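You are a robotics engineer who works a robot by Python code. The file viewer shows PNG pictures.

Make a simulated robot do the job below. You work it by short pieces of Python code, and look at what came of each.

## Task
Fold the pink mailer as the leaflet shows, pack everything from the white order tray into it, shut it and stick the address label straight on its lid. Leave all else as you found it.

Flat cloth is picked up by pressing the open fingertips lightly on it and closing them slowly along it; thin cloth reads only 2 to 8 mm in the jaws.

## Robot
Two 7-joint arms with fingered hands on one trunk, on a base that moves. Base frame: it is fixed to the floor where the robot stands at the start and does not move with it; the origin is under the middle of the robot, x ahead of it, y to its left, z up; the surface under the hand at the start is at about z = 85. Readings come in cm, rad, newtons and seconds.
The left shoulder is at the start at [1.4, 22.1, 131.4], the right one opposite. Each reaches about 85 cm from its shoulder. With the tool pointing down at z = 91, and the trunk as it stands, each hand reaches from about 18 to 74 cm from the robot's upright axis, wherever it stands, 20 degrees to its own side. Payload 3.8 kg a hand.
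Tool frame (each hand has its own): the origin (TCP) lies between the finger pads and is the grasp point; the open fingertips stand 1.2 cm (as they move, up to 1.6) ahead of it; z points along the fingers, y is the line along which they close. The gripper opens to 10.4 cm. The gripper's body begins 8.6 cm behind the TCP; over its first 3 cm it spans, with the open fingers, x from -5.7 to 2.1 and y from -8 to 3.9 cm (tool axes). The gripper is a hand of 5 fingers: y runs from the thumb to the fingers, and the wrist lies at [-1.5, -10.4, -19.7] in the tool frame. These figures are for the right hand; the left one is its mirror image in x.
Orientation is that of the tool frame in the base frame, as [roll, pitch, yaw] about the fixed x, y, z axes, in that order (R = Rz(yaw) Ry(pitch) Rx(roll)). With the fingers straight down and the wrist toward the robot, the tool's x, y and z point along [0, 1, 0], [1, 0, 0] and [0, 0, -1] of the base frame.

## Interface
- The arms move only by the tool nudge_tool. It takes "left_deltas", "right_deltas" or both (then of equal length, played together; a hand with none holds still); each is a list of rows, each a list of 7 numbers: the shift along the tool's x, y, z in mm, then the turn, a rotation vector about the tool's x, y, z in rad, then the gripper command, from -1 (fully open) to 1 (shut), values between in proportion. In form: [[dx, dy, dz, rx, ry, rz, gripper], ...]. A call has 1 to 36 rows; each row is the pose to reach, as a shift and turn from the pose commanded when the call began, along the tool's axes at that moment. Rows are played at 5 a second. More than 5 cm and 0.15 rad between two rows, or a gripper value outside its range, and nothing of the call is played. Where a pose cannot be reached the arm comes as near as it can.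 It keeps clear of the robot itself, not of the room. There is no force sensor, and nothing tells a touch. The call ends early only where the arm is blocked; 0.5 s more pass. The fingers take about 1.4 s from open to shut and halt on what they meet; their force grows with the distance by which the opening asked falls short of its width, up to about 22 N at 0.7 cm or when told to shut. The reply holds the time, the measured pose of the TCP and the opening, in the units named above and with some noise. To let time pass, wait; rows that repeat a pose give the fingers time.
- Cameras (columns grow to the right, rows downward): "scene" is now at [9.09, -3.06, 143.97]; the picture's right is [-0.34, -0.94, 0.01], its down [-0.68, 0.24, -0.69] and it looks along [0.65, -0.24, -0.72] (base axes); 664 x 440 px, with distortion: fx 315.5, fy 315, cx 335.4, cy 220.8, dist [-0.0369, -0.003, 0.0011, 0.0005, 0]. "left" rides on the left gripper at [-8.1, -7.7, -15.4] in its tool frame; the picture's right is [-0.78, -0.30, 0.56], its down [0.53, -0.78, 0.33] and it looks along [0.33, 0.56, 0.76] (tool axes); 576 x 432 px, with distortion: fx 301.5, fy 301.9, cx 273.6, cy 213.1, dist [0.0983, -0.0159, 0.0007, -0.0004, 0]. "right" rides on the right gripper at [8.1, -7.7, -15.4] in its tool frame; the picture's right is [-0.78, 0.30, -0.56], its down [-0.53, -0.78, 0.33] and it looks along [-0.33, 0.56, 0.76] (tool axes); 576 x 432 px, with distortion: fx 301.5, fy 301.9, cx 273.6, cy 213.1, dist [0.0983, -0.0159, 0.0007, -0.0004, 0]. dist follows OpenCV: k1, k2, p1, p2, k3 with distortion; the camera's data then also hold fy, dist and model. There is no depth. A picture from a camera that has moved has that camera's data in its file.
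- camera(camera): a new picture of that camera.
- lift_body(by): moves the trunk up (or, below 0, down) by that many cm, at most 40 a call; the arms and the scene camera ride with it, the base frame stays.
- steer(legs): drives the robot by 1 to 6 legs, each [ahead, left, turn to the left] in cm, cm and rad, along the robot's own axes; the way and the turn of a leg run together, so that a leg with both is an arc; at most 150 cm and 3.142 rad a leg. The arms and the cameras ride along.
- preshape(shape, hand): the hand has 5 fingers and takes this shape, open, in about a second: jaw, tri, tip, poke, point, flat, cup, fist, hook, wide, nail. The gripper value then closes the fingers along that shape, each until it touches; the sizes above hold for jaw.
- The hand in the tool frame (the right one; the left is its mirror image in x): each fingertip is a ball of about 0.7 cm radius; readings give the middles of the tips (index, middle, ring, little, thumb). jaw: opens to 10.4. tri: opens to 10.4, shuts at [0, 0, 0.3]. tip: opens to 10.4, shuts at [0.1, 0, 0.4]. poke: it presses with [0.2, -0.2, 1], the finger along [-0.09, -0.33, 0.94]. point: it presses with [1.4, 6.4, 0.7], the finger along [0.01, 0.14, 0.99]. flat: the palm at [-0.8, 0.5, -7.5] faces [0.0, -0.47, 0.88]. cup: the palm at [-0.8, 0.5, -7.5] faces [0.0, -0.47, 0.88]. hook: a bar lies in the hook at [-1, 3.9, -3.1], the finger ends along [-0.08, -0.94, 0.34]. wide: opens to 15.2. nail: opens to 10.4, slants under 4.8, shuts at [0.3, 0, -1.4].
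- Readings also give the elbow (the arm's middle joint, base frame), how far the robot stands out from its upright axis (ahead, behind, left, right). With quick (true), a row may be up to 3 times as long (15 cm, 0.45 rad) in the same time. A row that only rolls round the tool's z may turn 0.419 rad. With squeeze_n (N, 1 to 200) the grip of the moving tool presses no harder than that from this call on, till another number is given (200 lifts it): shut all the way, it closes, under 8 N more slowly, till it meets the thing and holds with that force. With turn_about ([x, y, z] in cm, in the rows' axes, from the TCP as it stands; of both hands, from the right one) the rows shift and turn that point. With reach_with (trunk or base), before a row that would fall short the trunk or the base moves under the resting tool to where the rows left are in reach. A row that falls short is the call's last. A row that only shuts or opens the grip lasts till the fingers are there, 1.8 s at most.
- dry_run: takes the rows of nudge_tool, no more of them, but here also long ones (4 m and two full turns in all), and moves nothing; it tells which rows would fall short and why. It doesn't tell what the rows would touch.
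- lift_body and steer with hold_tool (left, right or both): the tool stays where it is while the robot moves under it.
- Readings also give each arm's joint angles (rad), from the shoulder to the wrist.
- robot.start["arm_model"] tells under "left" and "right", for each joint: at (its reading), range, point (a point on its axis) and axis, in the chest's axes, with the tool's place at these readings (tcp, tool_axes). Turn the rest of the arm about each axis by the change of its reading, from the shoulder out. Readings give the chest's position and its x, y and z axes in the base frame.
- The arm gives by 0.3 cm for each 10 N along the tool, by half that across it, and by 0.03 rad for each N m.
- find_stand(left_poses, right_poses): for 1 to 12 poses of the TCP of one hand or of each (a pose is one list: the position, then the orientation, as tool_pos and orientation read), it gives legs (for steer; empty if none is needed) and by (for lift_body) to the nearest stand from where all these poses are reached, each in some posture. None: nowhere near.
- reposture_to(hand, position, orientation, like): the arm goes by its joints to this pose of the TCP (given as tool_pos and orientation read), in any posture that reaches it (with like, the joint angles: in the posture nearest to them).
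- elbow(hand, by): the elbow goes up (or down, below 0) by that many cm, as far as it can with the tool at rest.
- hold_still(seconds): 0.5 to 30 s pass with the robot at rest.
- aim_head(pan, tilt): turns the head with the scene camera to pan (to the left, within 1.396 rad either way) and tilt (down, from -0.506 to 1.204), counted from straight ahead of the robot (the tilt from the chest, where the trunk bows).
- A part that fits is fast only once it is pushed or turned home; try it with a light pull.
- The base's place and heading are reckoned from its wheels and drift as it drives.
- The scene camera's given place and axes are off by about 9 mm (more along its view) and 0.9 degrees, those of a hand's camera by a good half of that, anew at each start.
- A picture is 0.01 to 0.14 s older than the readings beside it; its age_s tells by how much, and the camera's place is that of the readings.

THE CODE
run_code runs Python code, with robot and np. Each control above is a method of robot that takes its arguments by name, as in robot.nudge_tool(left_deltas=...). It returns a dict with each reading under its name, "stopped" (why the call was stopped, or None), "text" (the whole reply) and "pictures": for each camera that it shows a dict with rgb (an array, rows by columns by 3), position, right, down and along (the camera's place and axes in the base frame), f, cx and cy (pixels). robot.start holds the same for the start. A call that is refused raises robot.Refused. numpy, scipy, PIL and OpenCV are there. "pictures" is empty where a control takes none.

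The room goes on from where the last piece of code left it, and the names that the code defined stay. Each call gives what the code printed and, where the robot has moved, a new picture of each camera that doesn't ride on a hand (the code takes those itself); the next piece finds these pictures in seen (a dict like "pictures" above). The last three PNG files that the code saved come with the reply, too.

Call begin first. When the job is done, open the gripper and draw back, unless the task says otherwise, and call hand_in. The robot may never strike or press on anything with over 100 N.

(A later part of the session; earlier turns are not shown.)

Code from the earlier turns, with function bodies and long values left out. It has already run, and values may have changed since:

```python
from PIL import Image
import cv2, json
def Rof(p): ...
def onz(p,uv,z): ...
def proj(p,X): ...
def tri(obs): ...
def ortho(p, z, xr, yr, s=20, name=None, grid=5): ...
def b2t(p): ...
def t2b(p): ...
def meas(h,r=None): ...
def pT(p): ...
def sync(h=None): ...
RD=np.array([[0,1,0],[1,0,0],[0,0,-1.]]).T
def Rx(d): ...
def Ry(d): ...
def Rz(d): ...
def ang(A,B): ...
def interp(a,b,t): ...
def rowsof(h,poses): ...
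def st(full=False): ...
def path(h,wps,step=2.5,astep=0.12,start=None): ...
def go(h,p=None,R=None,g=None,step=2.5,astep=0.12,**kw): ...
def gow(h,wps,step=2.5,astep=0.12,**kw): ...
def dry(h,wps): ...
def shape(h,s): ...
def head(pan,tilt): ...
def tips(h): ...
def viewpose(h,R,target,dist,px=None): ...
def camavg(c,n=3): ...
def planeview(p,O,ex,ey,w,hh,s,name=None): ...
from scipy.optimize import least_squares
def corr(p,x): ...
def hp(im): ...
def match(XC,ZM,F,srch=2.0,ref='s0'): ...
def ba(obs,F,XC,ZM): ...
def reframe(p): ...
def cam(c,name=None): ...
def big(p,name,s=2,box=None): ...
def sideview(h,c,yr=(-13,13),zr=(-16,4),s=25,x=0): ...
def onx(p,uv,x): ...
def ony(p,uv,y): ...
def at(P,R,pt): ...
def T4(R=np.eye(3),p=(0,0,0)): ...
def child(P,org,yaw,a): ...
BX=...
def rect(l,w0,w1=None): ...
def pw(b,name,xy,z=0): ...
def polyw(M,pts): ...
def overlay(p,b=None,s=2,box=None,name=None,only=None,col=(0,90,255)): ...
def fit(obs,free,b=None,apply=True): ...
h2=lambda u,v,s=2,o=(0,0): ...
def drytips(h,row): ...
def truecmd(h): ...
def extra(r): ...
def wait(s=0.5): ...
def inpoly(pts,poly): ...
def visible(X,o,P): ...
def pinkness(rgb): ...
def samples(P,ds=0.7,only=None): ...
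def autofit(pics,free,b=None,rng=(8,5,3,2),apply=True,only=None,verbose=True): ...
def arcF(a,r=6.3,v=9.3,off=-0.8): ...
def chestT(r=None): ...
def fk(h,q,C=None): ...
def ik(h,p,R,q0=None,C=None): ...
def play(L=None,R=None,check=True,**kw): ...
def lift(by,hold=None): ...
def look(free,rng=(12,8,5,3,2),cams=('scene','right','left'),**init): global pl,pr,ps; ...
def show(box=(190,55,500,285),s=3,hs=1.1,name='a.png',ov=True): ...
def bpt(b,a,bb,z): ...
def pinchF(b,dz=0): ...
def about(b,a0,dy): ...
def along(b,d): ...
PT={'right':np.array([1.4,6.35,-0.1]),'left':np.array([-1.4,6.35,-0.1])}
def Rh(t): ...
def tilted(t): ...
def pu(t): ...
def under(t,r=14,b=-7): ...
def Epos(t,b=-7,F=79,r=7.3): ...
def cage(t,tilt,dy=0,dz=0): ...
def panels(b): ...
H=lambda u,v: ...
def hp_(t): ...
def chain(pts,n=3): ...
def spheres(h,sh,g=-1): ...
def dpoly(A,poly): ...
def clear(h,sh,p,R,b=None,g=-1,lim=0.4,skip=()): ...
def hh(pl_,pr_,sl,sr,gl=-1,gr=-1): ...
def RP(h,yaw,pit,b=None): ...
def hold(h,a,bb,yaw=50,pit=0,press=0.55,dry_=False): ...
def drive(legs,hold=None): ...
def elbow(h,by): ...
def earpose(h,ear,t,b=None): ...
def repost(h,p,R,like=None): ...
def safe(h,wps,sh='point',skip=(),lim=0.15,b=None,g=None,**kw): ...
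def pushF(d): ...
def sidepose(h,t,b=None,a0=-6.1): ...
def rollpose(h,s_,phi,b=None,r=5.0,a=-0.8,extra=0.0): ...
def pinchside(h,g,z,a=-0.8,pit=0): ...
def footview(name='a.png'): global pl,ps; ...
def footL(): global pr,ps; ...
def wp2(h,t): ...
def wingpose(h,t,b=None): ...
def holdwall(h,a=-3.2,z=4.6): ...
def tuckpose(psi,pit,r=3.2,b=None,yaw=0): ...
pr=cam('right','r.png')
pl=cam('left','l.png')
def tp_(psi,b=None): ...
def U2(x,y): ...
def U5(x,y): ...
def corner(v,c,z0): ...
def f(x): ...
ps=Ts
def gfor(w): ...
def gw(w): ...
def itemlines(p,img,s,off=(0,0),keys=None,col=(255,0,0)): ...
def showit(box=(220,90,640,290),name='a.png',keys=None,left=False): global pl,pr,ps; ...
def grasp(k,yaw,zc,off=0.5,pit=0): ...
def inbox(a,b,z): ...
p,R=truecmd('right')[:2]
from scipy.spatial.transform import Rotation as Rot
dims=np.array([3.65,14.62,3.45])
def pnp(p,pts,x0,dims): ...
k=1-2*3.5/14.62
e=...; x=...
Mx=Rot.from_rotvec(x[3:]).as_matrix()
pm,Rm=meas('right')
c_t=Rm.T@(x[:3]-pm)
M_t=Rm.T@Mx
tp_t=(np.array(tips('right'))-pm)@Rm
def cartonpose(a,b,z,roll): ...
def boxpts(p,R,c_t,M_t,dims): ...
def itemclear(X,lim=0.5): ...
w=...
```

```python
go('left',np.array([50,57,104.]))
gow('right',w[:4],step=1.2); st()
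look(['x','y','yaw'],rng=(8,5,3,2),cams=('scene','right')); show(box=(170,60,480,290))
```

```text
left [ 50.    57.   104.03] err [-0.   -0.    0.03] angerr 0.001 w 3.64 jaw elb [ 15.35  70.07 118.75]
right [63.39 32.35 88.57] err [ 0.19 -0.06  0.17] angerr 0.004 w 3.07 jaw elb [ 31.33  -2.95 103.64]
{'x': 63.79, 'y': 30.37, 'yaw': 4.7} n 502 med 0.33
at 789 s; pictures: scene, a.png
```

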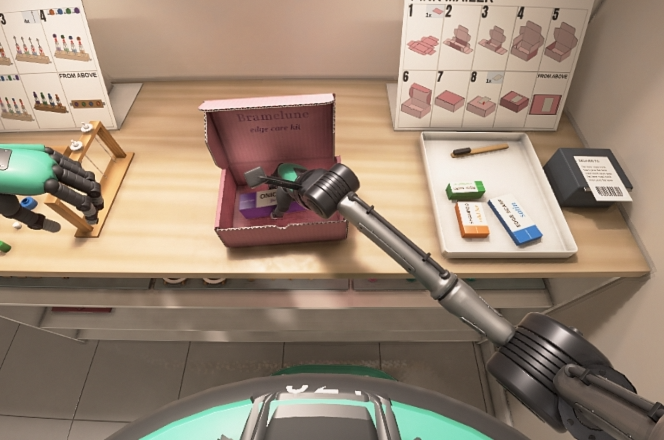

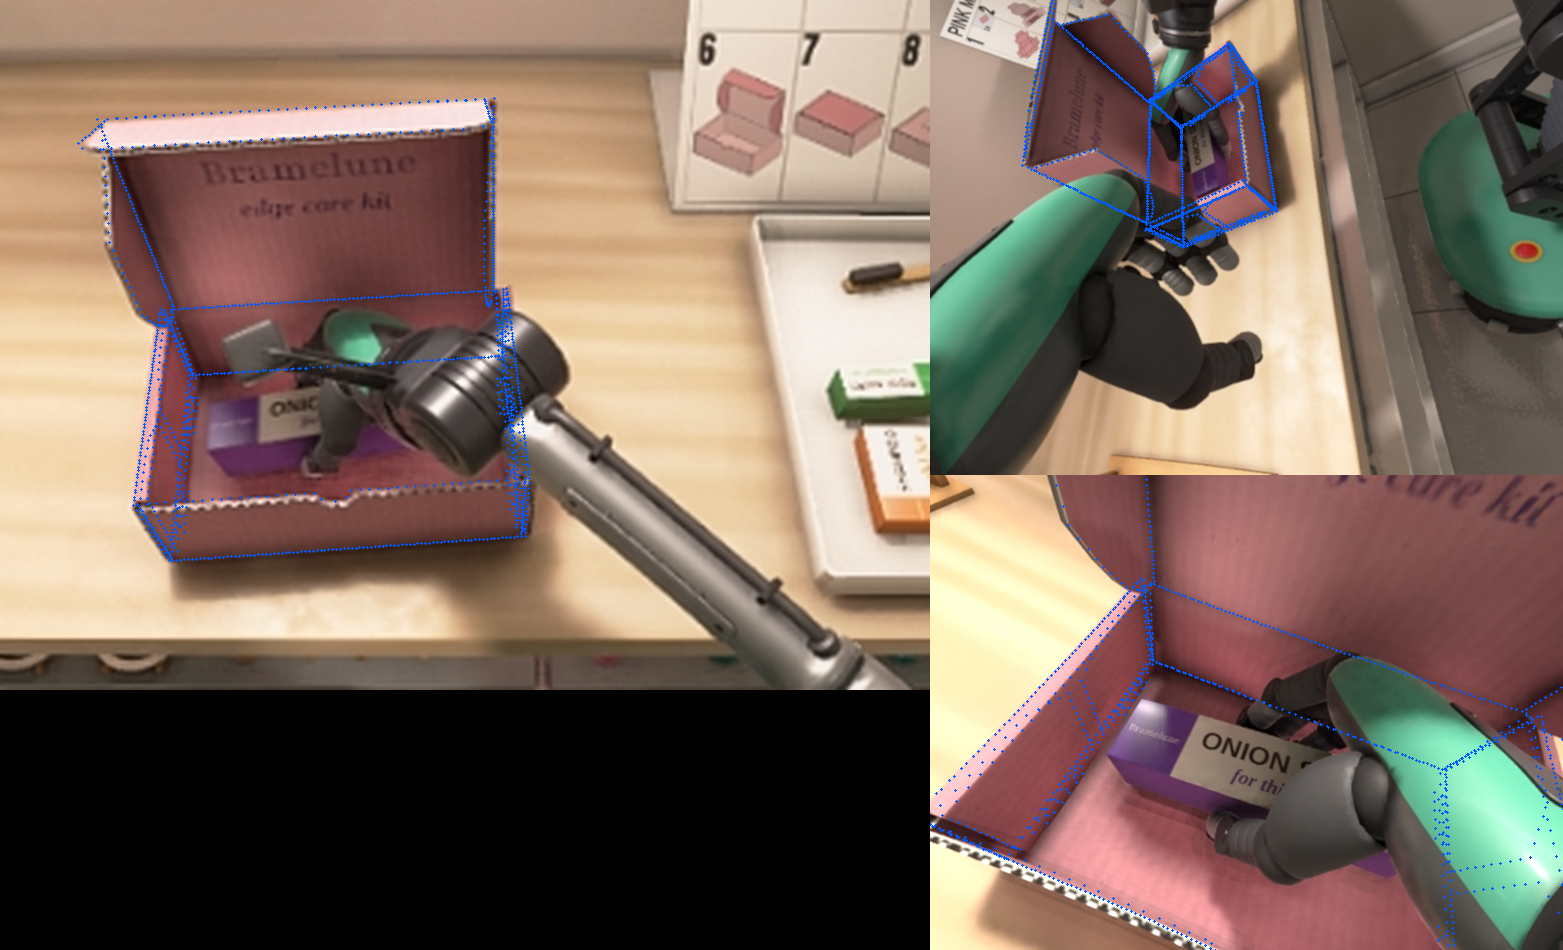

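```python
def chk(h,wps,g,lim=0.5,sh='jaw',ign=('base','table','tray'),b=None):
    bad={}
    for q in path(h,wps,1.0):
        for k,v in clear(h,sh,q[0],q[1],b,g=g,lim=lim).items():
            if k.split('/')[1] not in ign: bad[k]=min(v,bad.get(k,9))
    if bad: raise RuntimeError('clearance '+str(bad))
w=[cartonpose(0.6,0.4,4.0,-9),cartonpose(0.6,0.4,2.95,-9)]
chk('right',w,gw(5.2))
gow('right',w,step=0.6); st()
p,R=w[-1]
play(R=[(p,R,g_) for g_ in np.linspace(gw(3.0),gw(5.2),8)]); wait(0.5); st()
Rb=RP('right',0,0)
w=[(p+[0,0,4],R),(inbox(-2.5,1,9),Rz(BX['yaw'])@Rx(15)@RD),(inbox(-6.5,0,12.5),Rb)]
chk('right',w,gw(5.2),lim=0.6); gow('right',w,step=1.5)
look(['x','y','yaw'],rng=(8,5,3,2),cams=('scene','right')); show(box=(170,60,480,290))
```

```text
left [ 49.96  57.01 104.04] err [-0.04  0.01  0.04] angerr 0.001 w 3.64 jaw elb [ 15.35  70.07 118.75]
right [64.42 31.6  87.35] err [ 0.13 -0.06  0.2 ] angerr 0.008 w 3.07 jaw elb [ 31.53  -2.99 103.74]
left [ 49.98  57.03 104.02] err [-0.02  0.03  0.02] angerr 0.001 w 3.64 jaw elb [ 15.35  70.07 118.75]
right [64.46 31.74 87.47] err [0.17 0.08 0.32] angerr 0.014 w 4.99 jaw elb [ 31.32  -2.93 103.7 ]
{'x': 63.59, 'y': 30.39, 'yaw': 5.0} n 413 med 0.45
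at 796 s; pictures: scene, a.png
```

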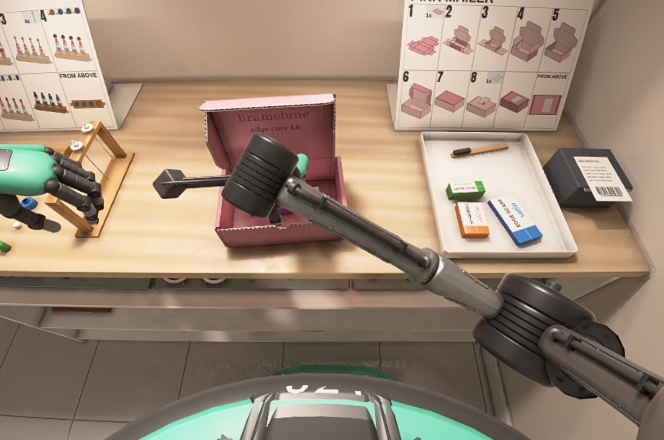

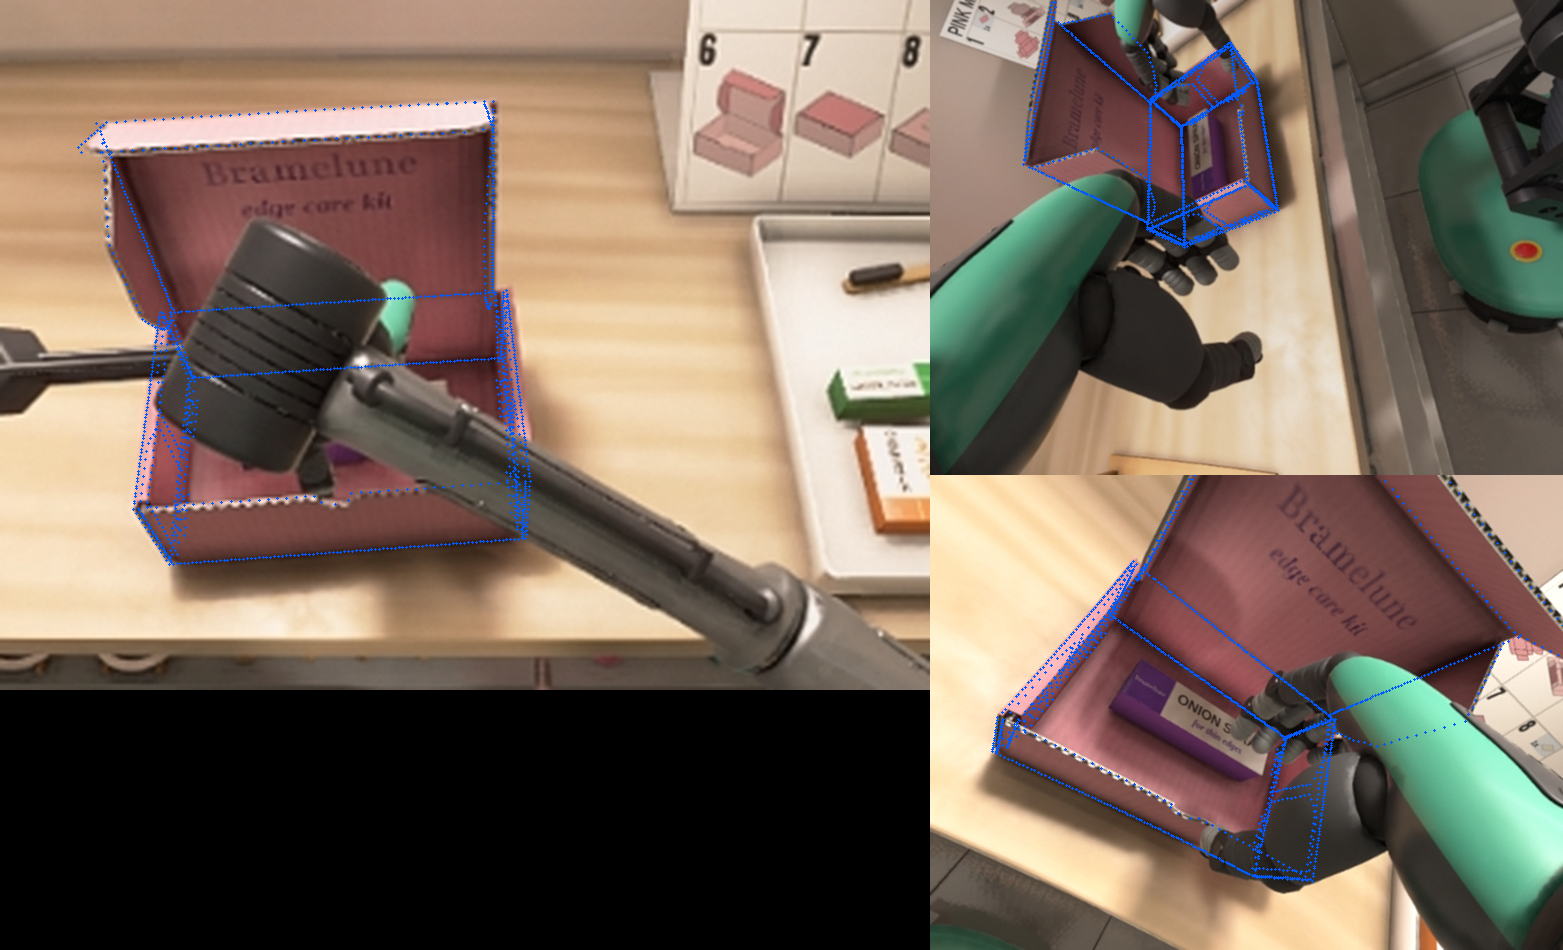

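```python
w=[(np.array([57,5,98.]),Rb),(np.array([66,-12,97.]),Rz(13)@RD)]
chk('right',w,gw(5.2),lim=1.5); gow('right',w,step=3)
shape('right','point'); wait(1); go('right',g=-1)
Rp=Rz(13)@Ry(-8)@RD
e1=np.array([79.2,-7.4]); e2=np.array([82.55,-21.9]); dl=(e2-e1)/np.linalg.norm(e2-e1); dn=np.array([-dl[1],dl[0]]); cb=e1+dl*6.9
print(dn,cb)
P0=np.r_[cb+dn*1.65,86.15]
pp=at(P0,Rp,PT['right']); print(PT['right'],pp,clear('right','point',pp,Rp,lim=1))
w=[(pp+[0,0,8],Rp),(pp+[0,0,3.5],Rp)]; chk('right',w,-1,sh='point'); gow('right',w); st(True); print(tips('right'))
pr=cam('right'); ps=cam('scene')
ortho(pr,86.1,(70,88),(-27,0),s=36,name='b.png',grid=2); Image.fromarray(cv2.resize(pr['rgb'],None,fx=2,fy=2,interpolation=cv2.INTER_CUBIC)).save('a.png')
```

```text
[0.97 0.23] [ 80.75 -14.12]
[ 1.4   6.35 -0.1 ] [ 76.56 -16.53  85.17] {'tip/table': 0.4, 'tip/tray': 0.1, 'tip/trB': 0.3, 'index/trB': 0.7}
Traceback (most recent call last):
  File "code137", line 9, in <module>
    w=[(pp+[0,0,8],Rp),(pp+[0,0,3.5],Rp)]; chk('right',w,-1,sh='point'); gow('right',w); st(True); print(tips('right'))
                                           ~~~^^^^^^^^^^^^^^^^^^^^^^^^^
  File "code136", line 6, in chk
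    if bad: raise RuntimeError('clearance '+str(bad))
            ^^^^^^^^^^^^^^^^^^^^^^^^^^^^^^^^^^^^^^^^^
RuntimeError: clearance {'tip/trB': 0.5}
at 803 s; pictures: scene
```

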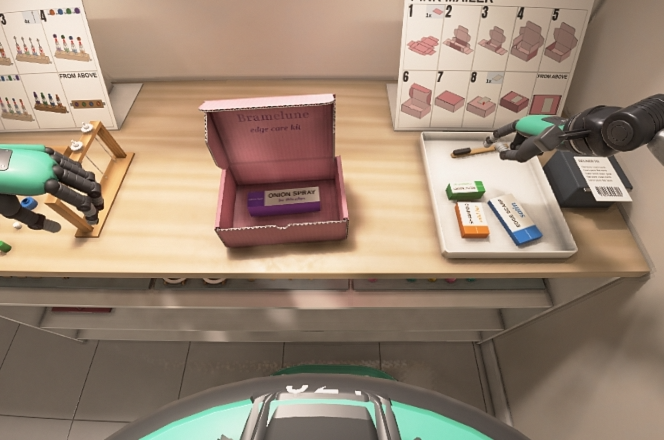

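```python
w=[(pp+[0,0,8],Rp),(pp+[0,0,4.5],Rp)]; chk('right',w,-1,sh='point'); gow('right',w); st(True); print(tips('right'))
pr=camavg('right',3); ps=cam('scene')
ortho(pr,86.0,(72,88),(-27,0),s=40,name='b.png',grid=2); Image.fromarray(cv2.resize(pr['rgb'],None,fx=2,fy=2,interpolation=cv2.INTER_CUBIC)).save('a.png')
```

```text
left [ 50.    57.01 104.02] err [0.   0.01 0.02] angerr 0.001 w 3.64 jaw elb [ 15.35  70.07 118.75]
   q [-0.567, 1.079, 0.653, 2.042, 1.77, -1.428, -1.047] z [-0. -0. -1.] y [ 0.34 -0.94 -0.  ]
right [ 76.51 -16.6   89.5 ] err [-0.06 -0.07 -0.17] angerr 0.006 w 0.0 point elb [ 31.64 -20.92 112.32]
   q [0.518, 0.784, -0.497, 1.23, 1.052, -0.709, -0.237] z [ 0.14  0.03 -0.99] y [0.97 0.22 0.14]
chest [ 15.4   21.17 130.45] [0.9279, -0.3723, -0.0197] base [17.75 20.99  0.  ] -0.012199999999999989 [-37.4, 8.3] [66.0, 35.6, 55.4, 48.6] t 804.4
[[ 82.3  -13.83  90.4 ]
 [ 75.28 -17.9   95.04]
 [ 75.18 -19.46  95.55]
 [ 75.47 -20.6   95.97]
 [ 78.75 -14.32  92.6 ]]
at 804 s; pictures: scene, b.png, a.png
```

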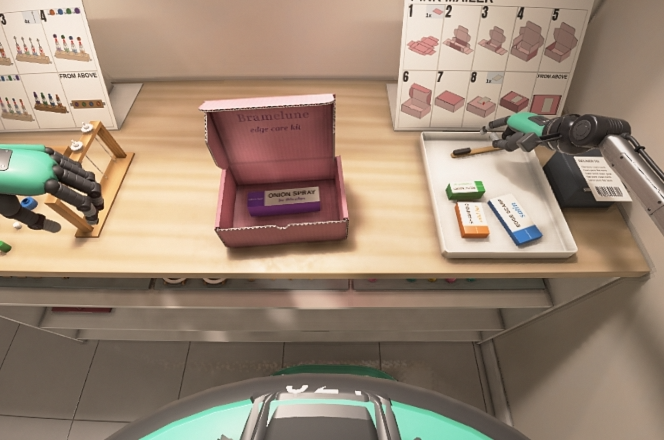

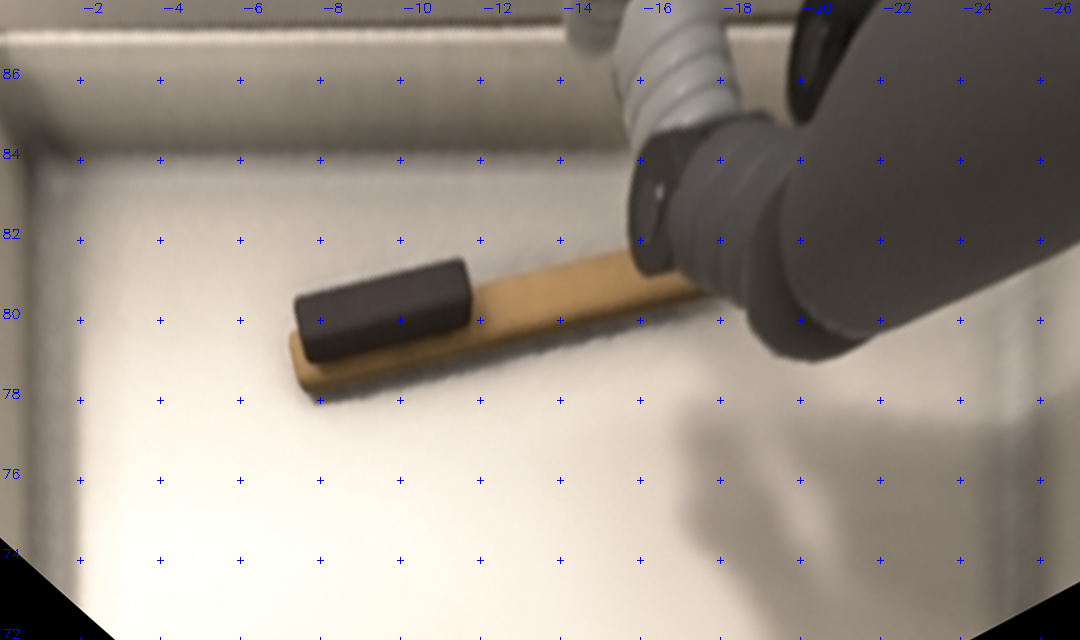

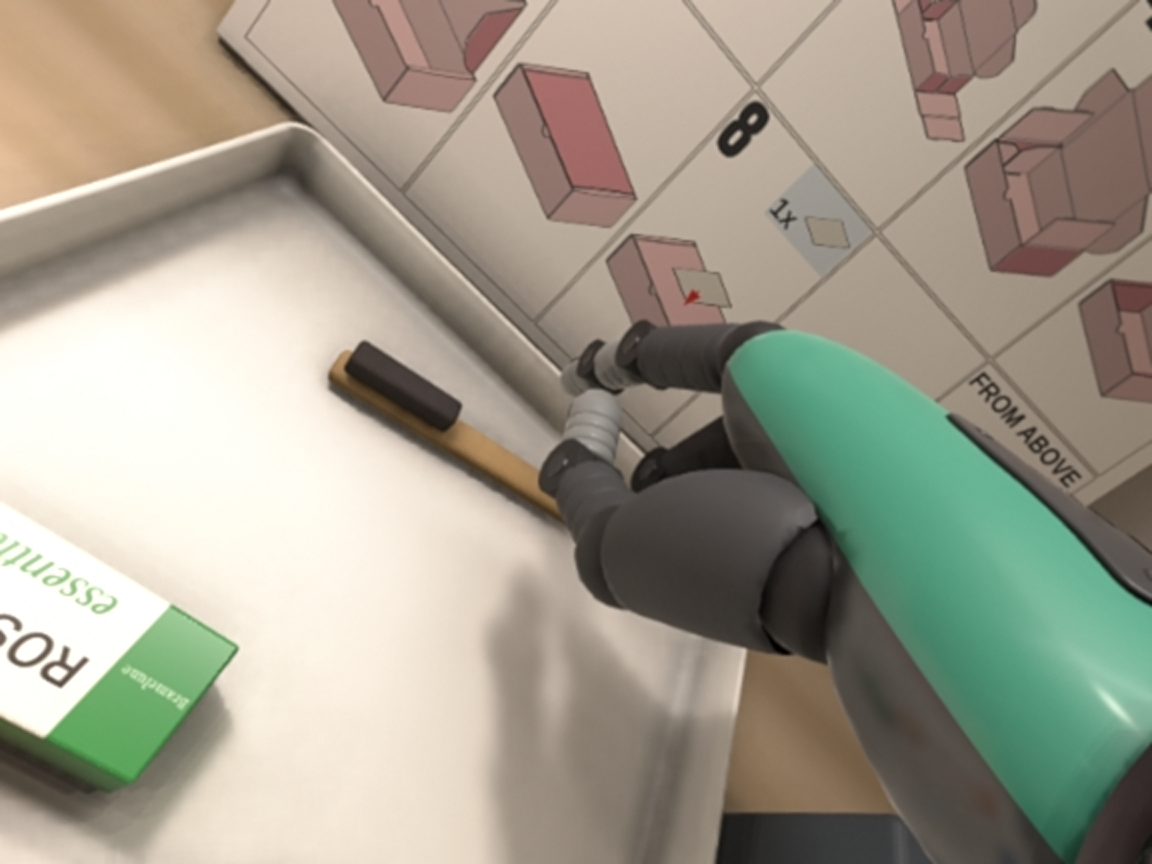

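```python
p1=pp+[0.1,0,0.0]
go('right',p1,step=0.8); st(); print(tips('right')[0])
go('right',p1-np.r_[dn*5.3,0],step=0.8); st(); print(tips('right')[0])
go('right',p1-np.r_[dn*4.8,-5],step=1.5)
shape('right','jaw'); wait(1)
Rg=Rz(10)@RD
go('right',np.array([73.5,-16,94.]),Rg,g=gw(2.8)); wait(0.5)
pr=camavg('right',3); ps=cam('scene')
ortho(pr,86.0,(68,86),(-27,0),s=40,name='b.png',grid=2); Image.fromarray(cv2.resize(pr['rgb'],None,fx=2,fy=2,interpolation=cv2.INTER_CUBIC)).save('a.png')
```

```text
left [ 49.99  57.02 104.02] err [-0.01  0.02  0.02] angerr 0.001 w 3.64 jaw elb [ 15.35  70.07 118.75]
right [ 76.73 -16.49  85.23] err [0.07 0.03 0.06] angerr 0.006 w 0.0 point elb [ 32.39 -18.98 111.22]
[ 82.53 -13.72  86.13]
left [ 49.96  57.01 104.03] err [-0.04  0.01  0.03] angerr 0.001 w 3.64 jaw elb [ 15.35  70.07 118.75]
right [ 71.54 -17.79  85.05] err [ 0.04 -0.07 -0.12] angerr 0.006 w 0.0 point elb [ 27.37 -22.46 112.13]
[ 77.39 -15.01  85.96]
at 812 s; pictures: scene, b.png, a.png
```

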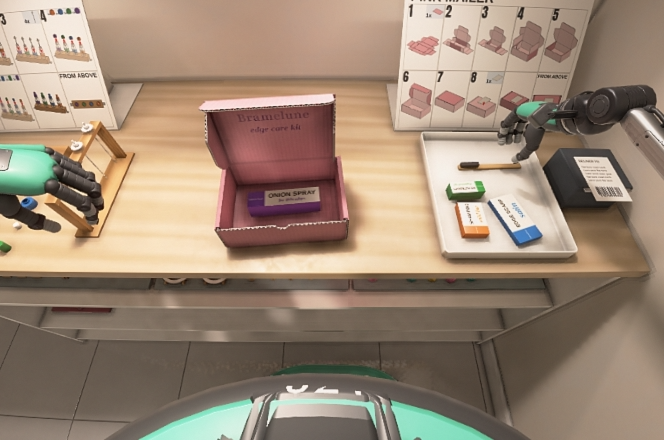

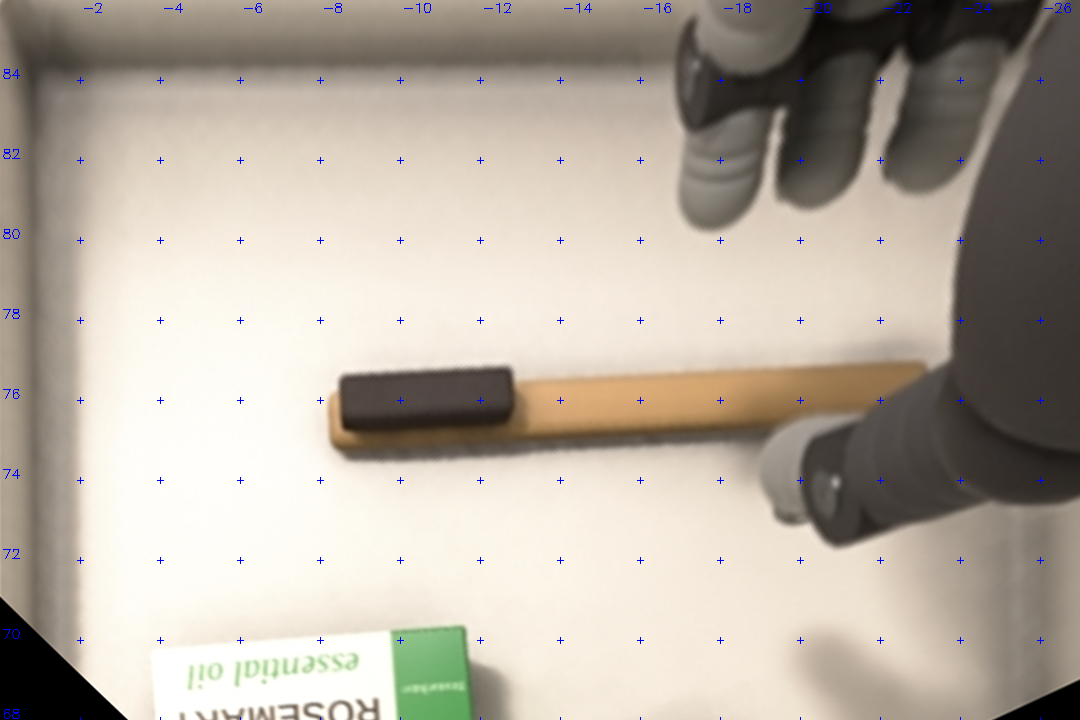

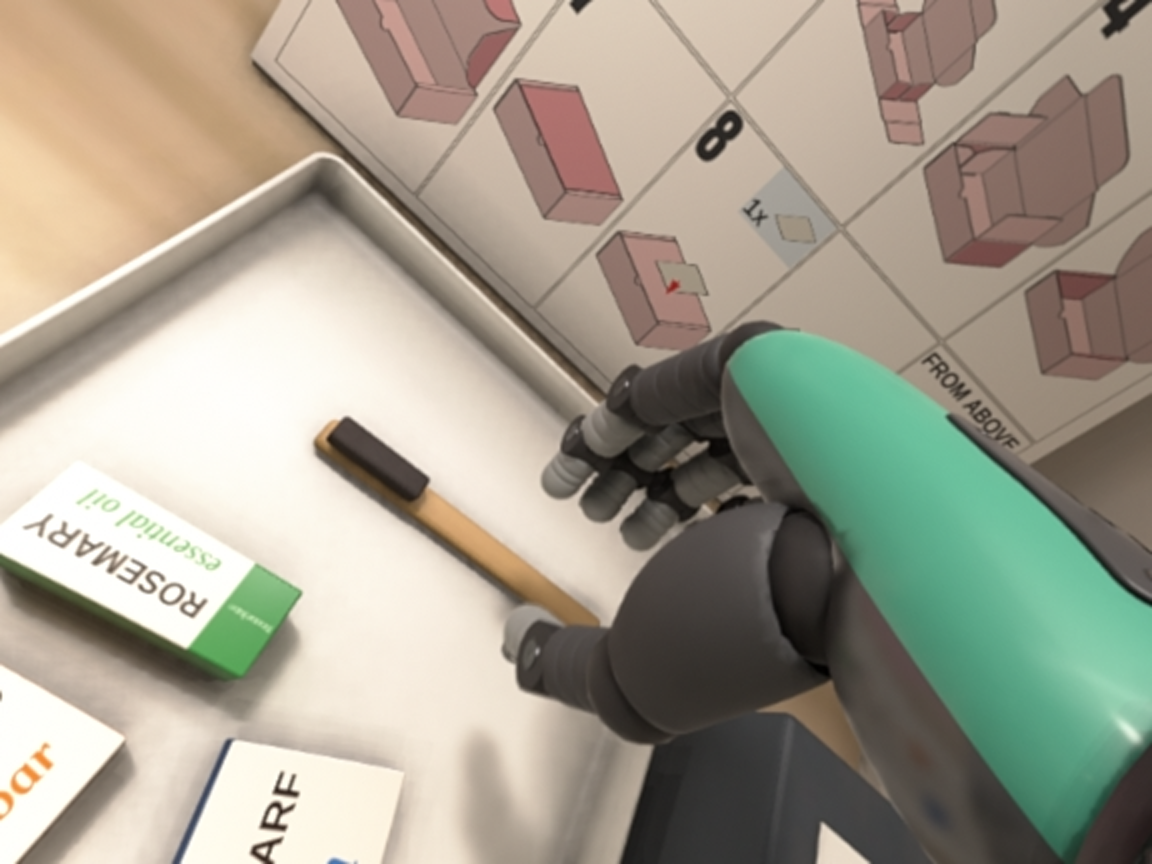

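```python
Rg=Rz(3)@RD
pg=at(np.array([75.68,-11.6,86.2]),Rg,(0,-0.1,0.38))
w=[(pg+[0,0,5],Rg),(pg,Rg)]; chk('right',w,gw(2.8)); gow('right',w[:1]); go('right',pg,step=1); st(); print(tips('right'))
go('right',g=1,squeeze_n=6); wait(0.5); st(); print(tips('right'))
go('right',pg+[0,0,3],step=0.8); st()
showit(keys=['green'])
```

```text
left [ 49.99  57.02 104.02] err [-0.01  0.02  0.02] angerr 0.001 w 3.64 jaw elb [ 15.39  70.03 118.74]
right [ 75.78 -11.69  86.6 ] err [ 0.   -0.1   0.02] angerr 0.004 w 2.88 jaw elb [ 33.22 -17.96 111.17]
[[ 77.81 -10.95  86.22]
 [ 77.81 -12.63  86.2 ]
 [ 77.95 -14.25  86.66]
 [ 78.33 -15.86  87.81]
 [ 73.7  -11.78  86.28]]
left [ 49.98  57.03 104.02] err [-0.02  0.03  0.02] angerr 0.001 w 3.64 jaw elb [ 15.39  70.03 118.74]
right [ 75.79 -11.69  86.65] err [ 0.01 -0.09  0.07] angerr 0.004 w 1.02 jaw elb [ 33.22 -17.96 111.17]
[[ 76.77 -11.02  86.19]
 [ 76.76 -12.77  86.23]
 [ 76.46 -14.31  86.47]
 [ 76.72 -15.86  87.88]
 [ 74.11 -11.76  86.35]]
left [ 49.99  57.02 104.03] err [-0.01  0.02  0.03] angerr 0.001 w 3.64 jaw elb [ 15.39  70.03 118.74]
right [ 75.91 -11.55  89.64] err [0.13 0.05 0.06] angerr 0.002 w 0.86 jaw elb [ 33.02 -18.84 111.83]
at 817 s; pictures: scene, a.png
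```

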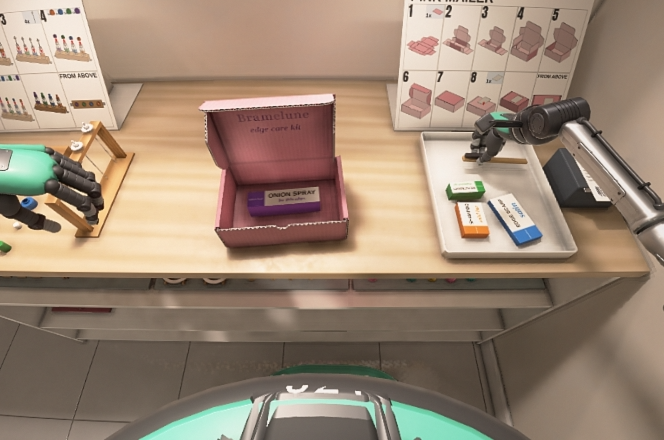

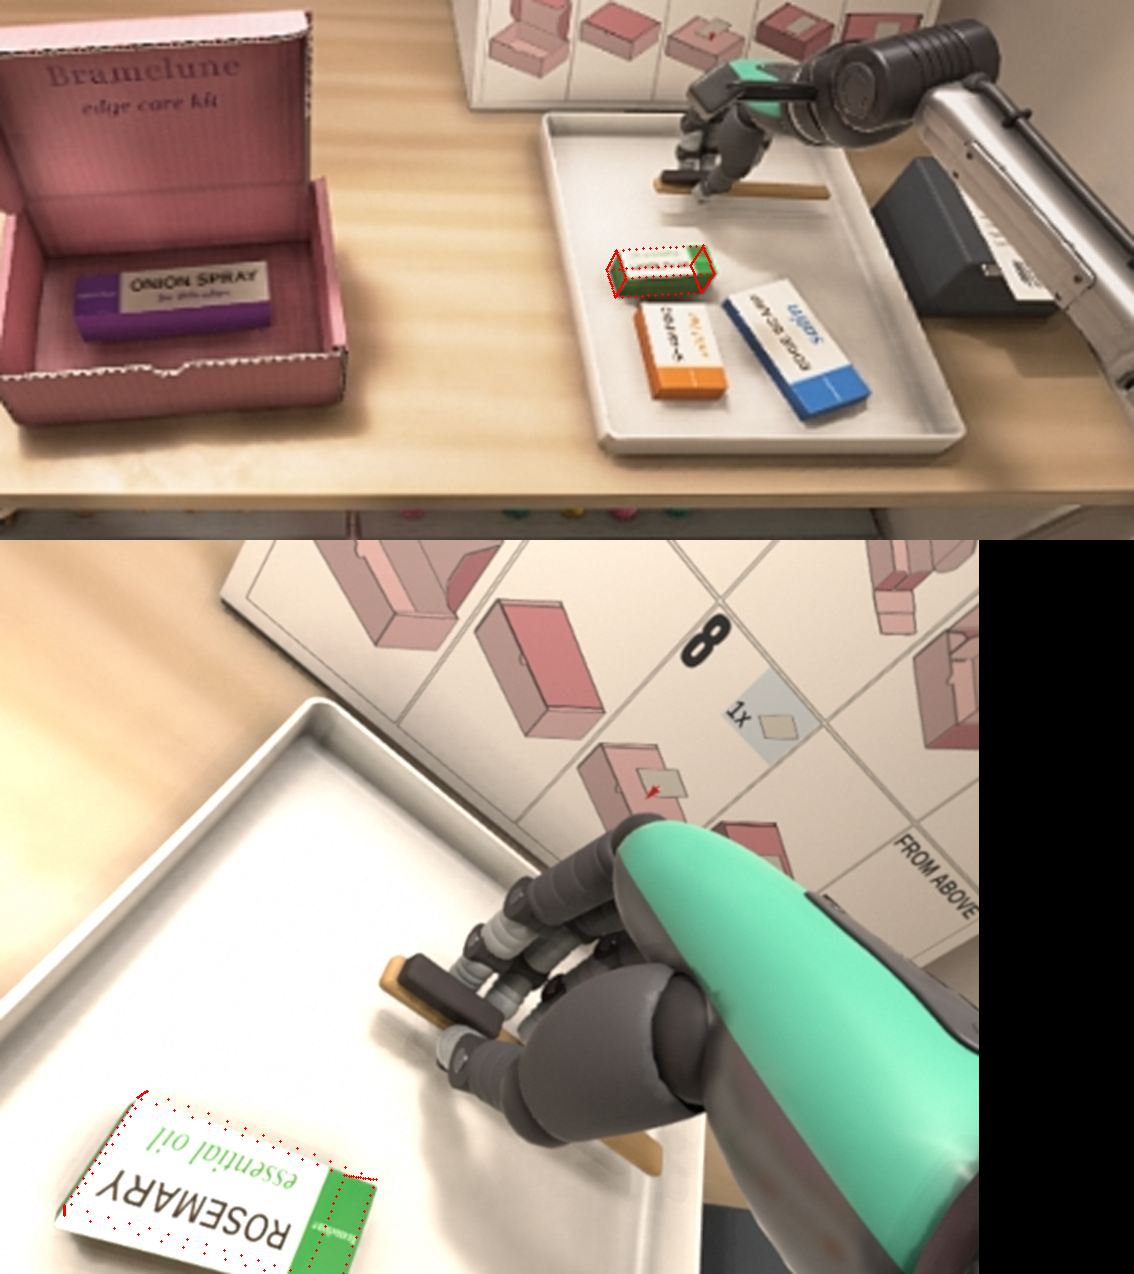

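```python
Ua=lambda x,y:(220+(x+.5)/2.7-.5,90+(y+.5)/2.7-.5); Ub=lambda x,y:((x+.5)/1.7-.5,(y-540+.5)/1.7-.5)
pm,Rm=meas('right')
E=[tri([(pr,Ub(390,972)),(ps,Ua(657,185))]),tri([(pr,Ub(658,1160)),(ps,Ua(829,191))])]; print(E)
Et=np.array([(e[0]-pm)@Rm for e in E]); print(Et)
autofit([ps],['x','y','yaw','lid'],rng=(4,3,2))
def tobox(P): return (np.array(P)-bpt(BX,0,0,0))@Rz(BX['yaw'])
C=np.array([tobox(onz(ps,Ua(*q),88.75)[0]) for q in [(75,277),(76,313),(268,297),(265,262)]]); print(C.round(2),C.mean(0))
```

```text
[(array([75.53, -8.43, 88.8 ]), [1.3673918595080867, 0.3813925598500687]), (array([ 75.73, -23.53,  88.09]), [0.3470607571487004, 0.12115350347422728])]
[[  3.14  -0.22   0.84]
 [-11.95  -0.8    1.55]]
{'x': 63.78, 'y': 30.2, 'yaw': 4.6, 'lid': -1.5} n 337 med 0.29
[[ 2.62  7.54  3.6 ]
 [-0.71  7.25  3.6 ]
 [-0.34 -6.96  3.6 ]
 [ 2.95 -6.91  3.6 ]] [1.13 0.23 3.6 ]
at 817 s; pictures: none, as the robot has not moved
```

```python
Rq=Rz(BX['yaw']+3.6)@Rx(-2.7)@RD
pq=at(inbox(1.1,0.2,3.65),Rq,(-4.4,-0.5,1.62)); print(pq,tobox(pq))
w=[(np.array([74,-10,97.]),Rg),(np.array([57,0,97.5]),Rq),(inbox(-6,4.6,12.3),Rq),(inbox(-1.5,4.6,9.5),Rq),(pq+[0,0,1.5],Rq)]
chk('right',w,gw(1.0),lim=0.8)
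gow('right',w[:3],step=2.5); 
look(['x','y','yaw'],rng=(8,5,3,2),cams=('scene','right')); show(box=(170,60,480,290))
```

```text
[64.72 34.98 90.21] [1.32 4.69 5.06]
{'x': 63.77, 'y': 30.37, 'yaw': 4.8} n 398 med 0.70
at 823 s; pictures: scene, a.png
```

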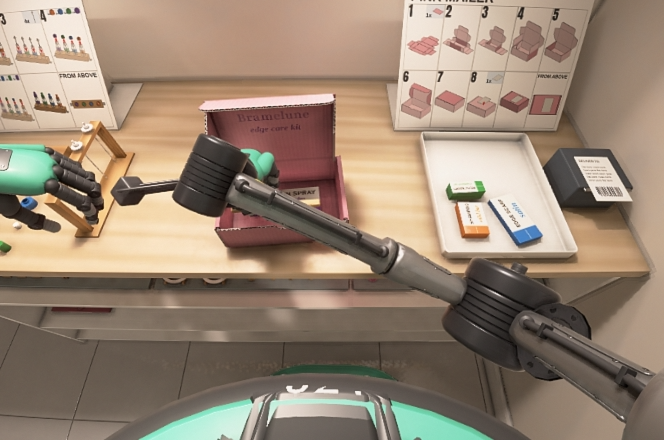

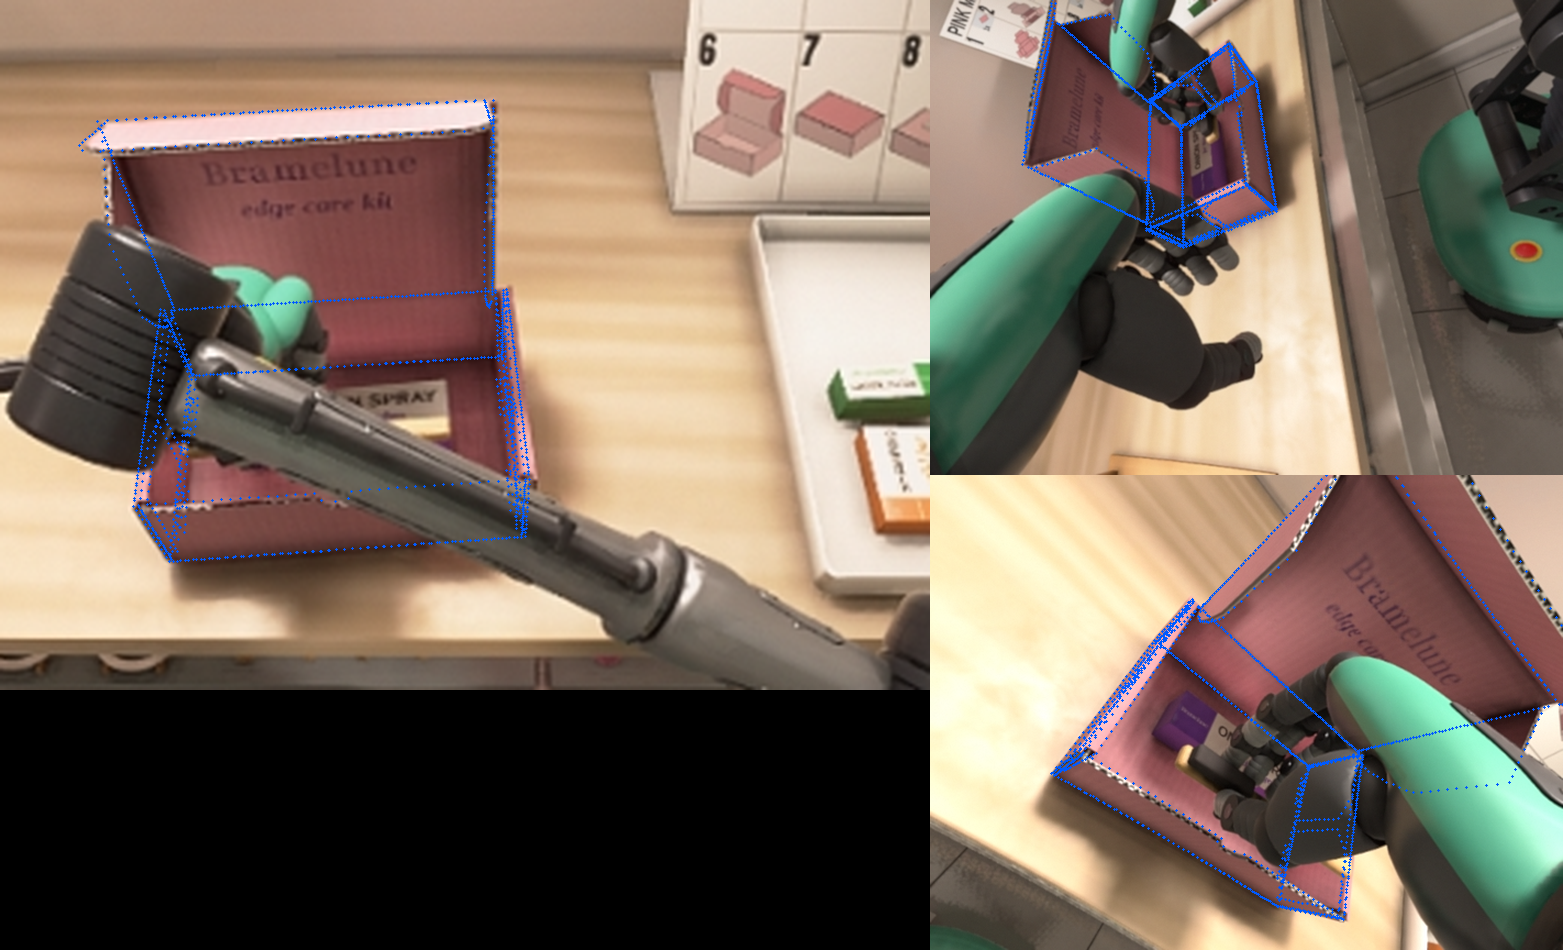

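```python
gow('right',w[3:],step=1.5); go('right',pq+[0,0,0.1],step=0.6); st()
pr=cam('right','b.png')
play(R=[(pq+[0,0,0.1],Rq,g_) for g_ in np.linspace(gw(0.6),gw(2.6),5)]); wait(0.5)
w=[(pq+[0,0,2.5],Rq),(inbox(-3,3,10),Rq),(inbox(-6,-4,12.3),Rq)]
chk('right',w,gw(2.6),lim=0.8); gow('right',w,step=1.5)
look(['x','y','yaw'],rng=(8,5,3,2),cams=('scene','right')); show(box=(170,60,480,290),ov=False)
```

```text
left [ 49.95  57.01 104.04] err [-0.05  0.01  0.04] angerr 0.001 w 3.64 jaw elb [ 15.43  69.79 119.45]
right [64.61 35.05 90.56] err [-0.11  0.06  0.25] angerr 0.004 w 0.64 jaw elb [ 42.18   2.49 112.35]
{'x': 63.79, 'y': 30.46, 'yaw': 4.8} n 407 med 0.45
at 831 s; pictures: scene, b.png, a.png
```

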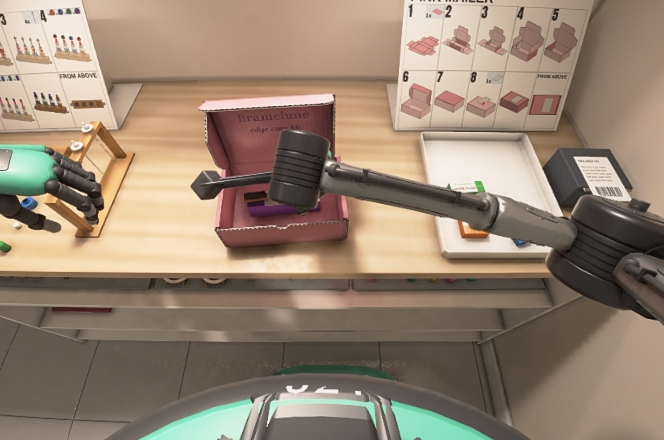

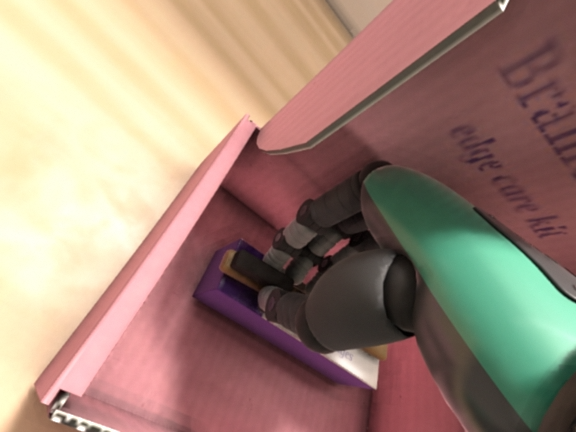

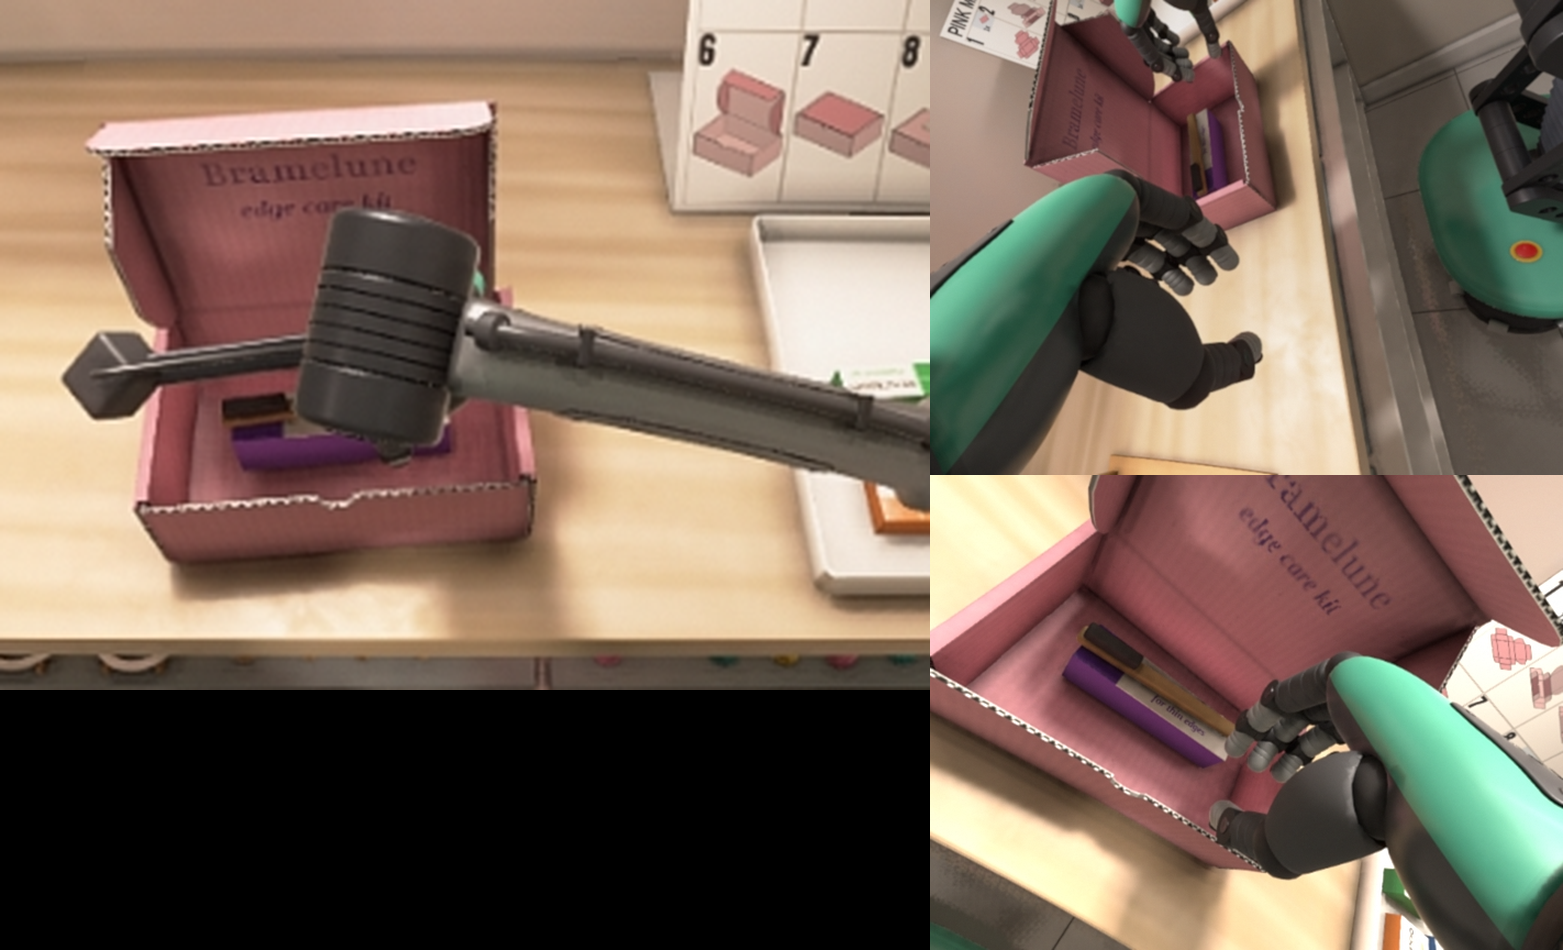

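```python
R1=RP('right',0,20); g1=gw(5.0)
th=(0,-(5.0+1.4)/2-0.14,0.3)
def thp(a,z): return at(inbox(a,0.2,z),R1,th)
w=[(inbox(-3,0.2,11),R1,g1),(thp(-1.75,6.5),R1),(thp(-1.75,1.4),R1)]
w2=[(thp(0.2,1.4),R1)]
chk('right',w+w2,g1,lim=0.5)
print(tobox(thp(0.2,1.4)+R1@[0,3.1,0.4]), clear('right','jaw',thp(0.6,1.4),R1,g=g1,lim=1.2))
gow('right',w[:2],step=1.5); gow('right',w[2:],step=1); st(); print([tobox(t).round(1) for t in tips('right')])
gow('right',[(thp(0.5,1.4),R1)],step=0.5); st()
look(['x','y','yaw'],rng=(8,5,3,2),cams=('scene','right')); show(box=(170,60,480,290),ov=False)
```

```text
Traceback (most recent call last):
  File "code144", line 6, in <module>
    chk('right',w+w2,g1,lim=0.5)
    ~~~^^^^^^^^^^^^^^^^^^^^^^^^^
  File "code136", line 6, in chk
    if bad: raise RuntimeError('clearance '+str(bad))
            ^^^^^^^^^^^^^^^^^^^^^^^^^^^^^^^^^^^^^^^^^
RuntimeError: clearance {'fingers/B': 0.5}
at 831 s; pictures: none, as the robot has not moved
```

```python
def thp(a,z,w_=5.0): return at(inbox(a,0.2,z),R1,(0,-(w_+1.4)/2-0.14,0.3))
w=[(inbox(-3,0.2,11),R1,g1),(thp(-1.75,6.5),R1),(thp(-1.75,1.4),R1)]
chk('right',w,g1,lim=0.5)
print(clear('right','jaw',thp(0.9,1.4,4.2),R1,g=gw(4.2),lim=1.2))
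gow('right',w[:2],step=1.5); gow('right',w[2:],step=1); st(); print([tobox(t).round(1) for t in tips('right')])
gow('right',[(thp(-0.8,1.4,4.2),R1,gw(4.2)),(thp(0.9,1.4,4.2),R1,gw(4.2))],step=0.4); st(); print([tobox(t).round(1) for t in tips('right')])
look(['x','y','yaw'],rng=(8,5,3,2),cams=('scene','right')); show(box=(170,60,480,290),ov=False)
```

```text
{'thumbtip/base': 0.8, 'thumbtip/table': 1.0, 'tip/B': 0.7, 'index/B': 1.1, 'fingers/B': 0.5, 'fingers/lid': 0.5}
left [ 49.99  57.03 104.02] err [-0.01  0.03  0.02] angerr 0.001 w 3.64 jaw elb [ 15.43  69.79 119.45]
right [65.04 30.87 87.89] err [-0.02  0.1  -0.08] angerr 0.001 w 4.75 jaw elb [ 39.96  -3.14 109.95]
[array([4.4, 0.9, 3.4]), array([ 4.4, -0.9,  3.5]), array([ 4.2, -2.5,  3.9]), array([ 4.1, -3.9,  5. ]), array([-1.6,  0.3,  1.3])]
left [ 49.98  57.03 104.03] err [-0.02  0.03  0.03] angerr 0.001 w 3.64 jaw elb [ 15.34  69.82 119.1 ]
right [67.37 31.01 87.84] err [0.04 0.04 0.  ] angerr 0.001 w 3.86 jaw elb [ 40.84  -2.29 110.58]
[array([6.3, 0.9, 3.2]), array([ 6.3, -0.8,  3.3]), array([ 6.2, -2.5,  3.6]), array([ 5.6, -4.1,  4.6]), array([1.2, 0.2, 1.5])]
{'x': 64.25, 'y': 30.46, 'yaw': 5.0} n 342 med 0.35
at 837 s; pictures: scene, a.png
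```

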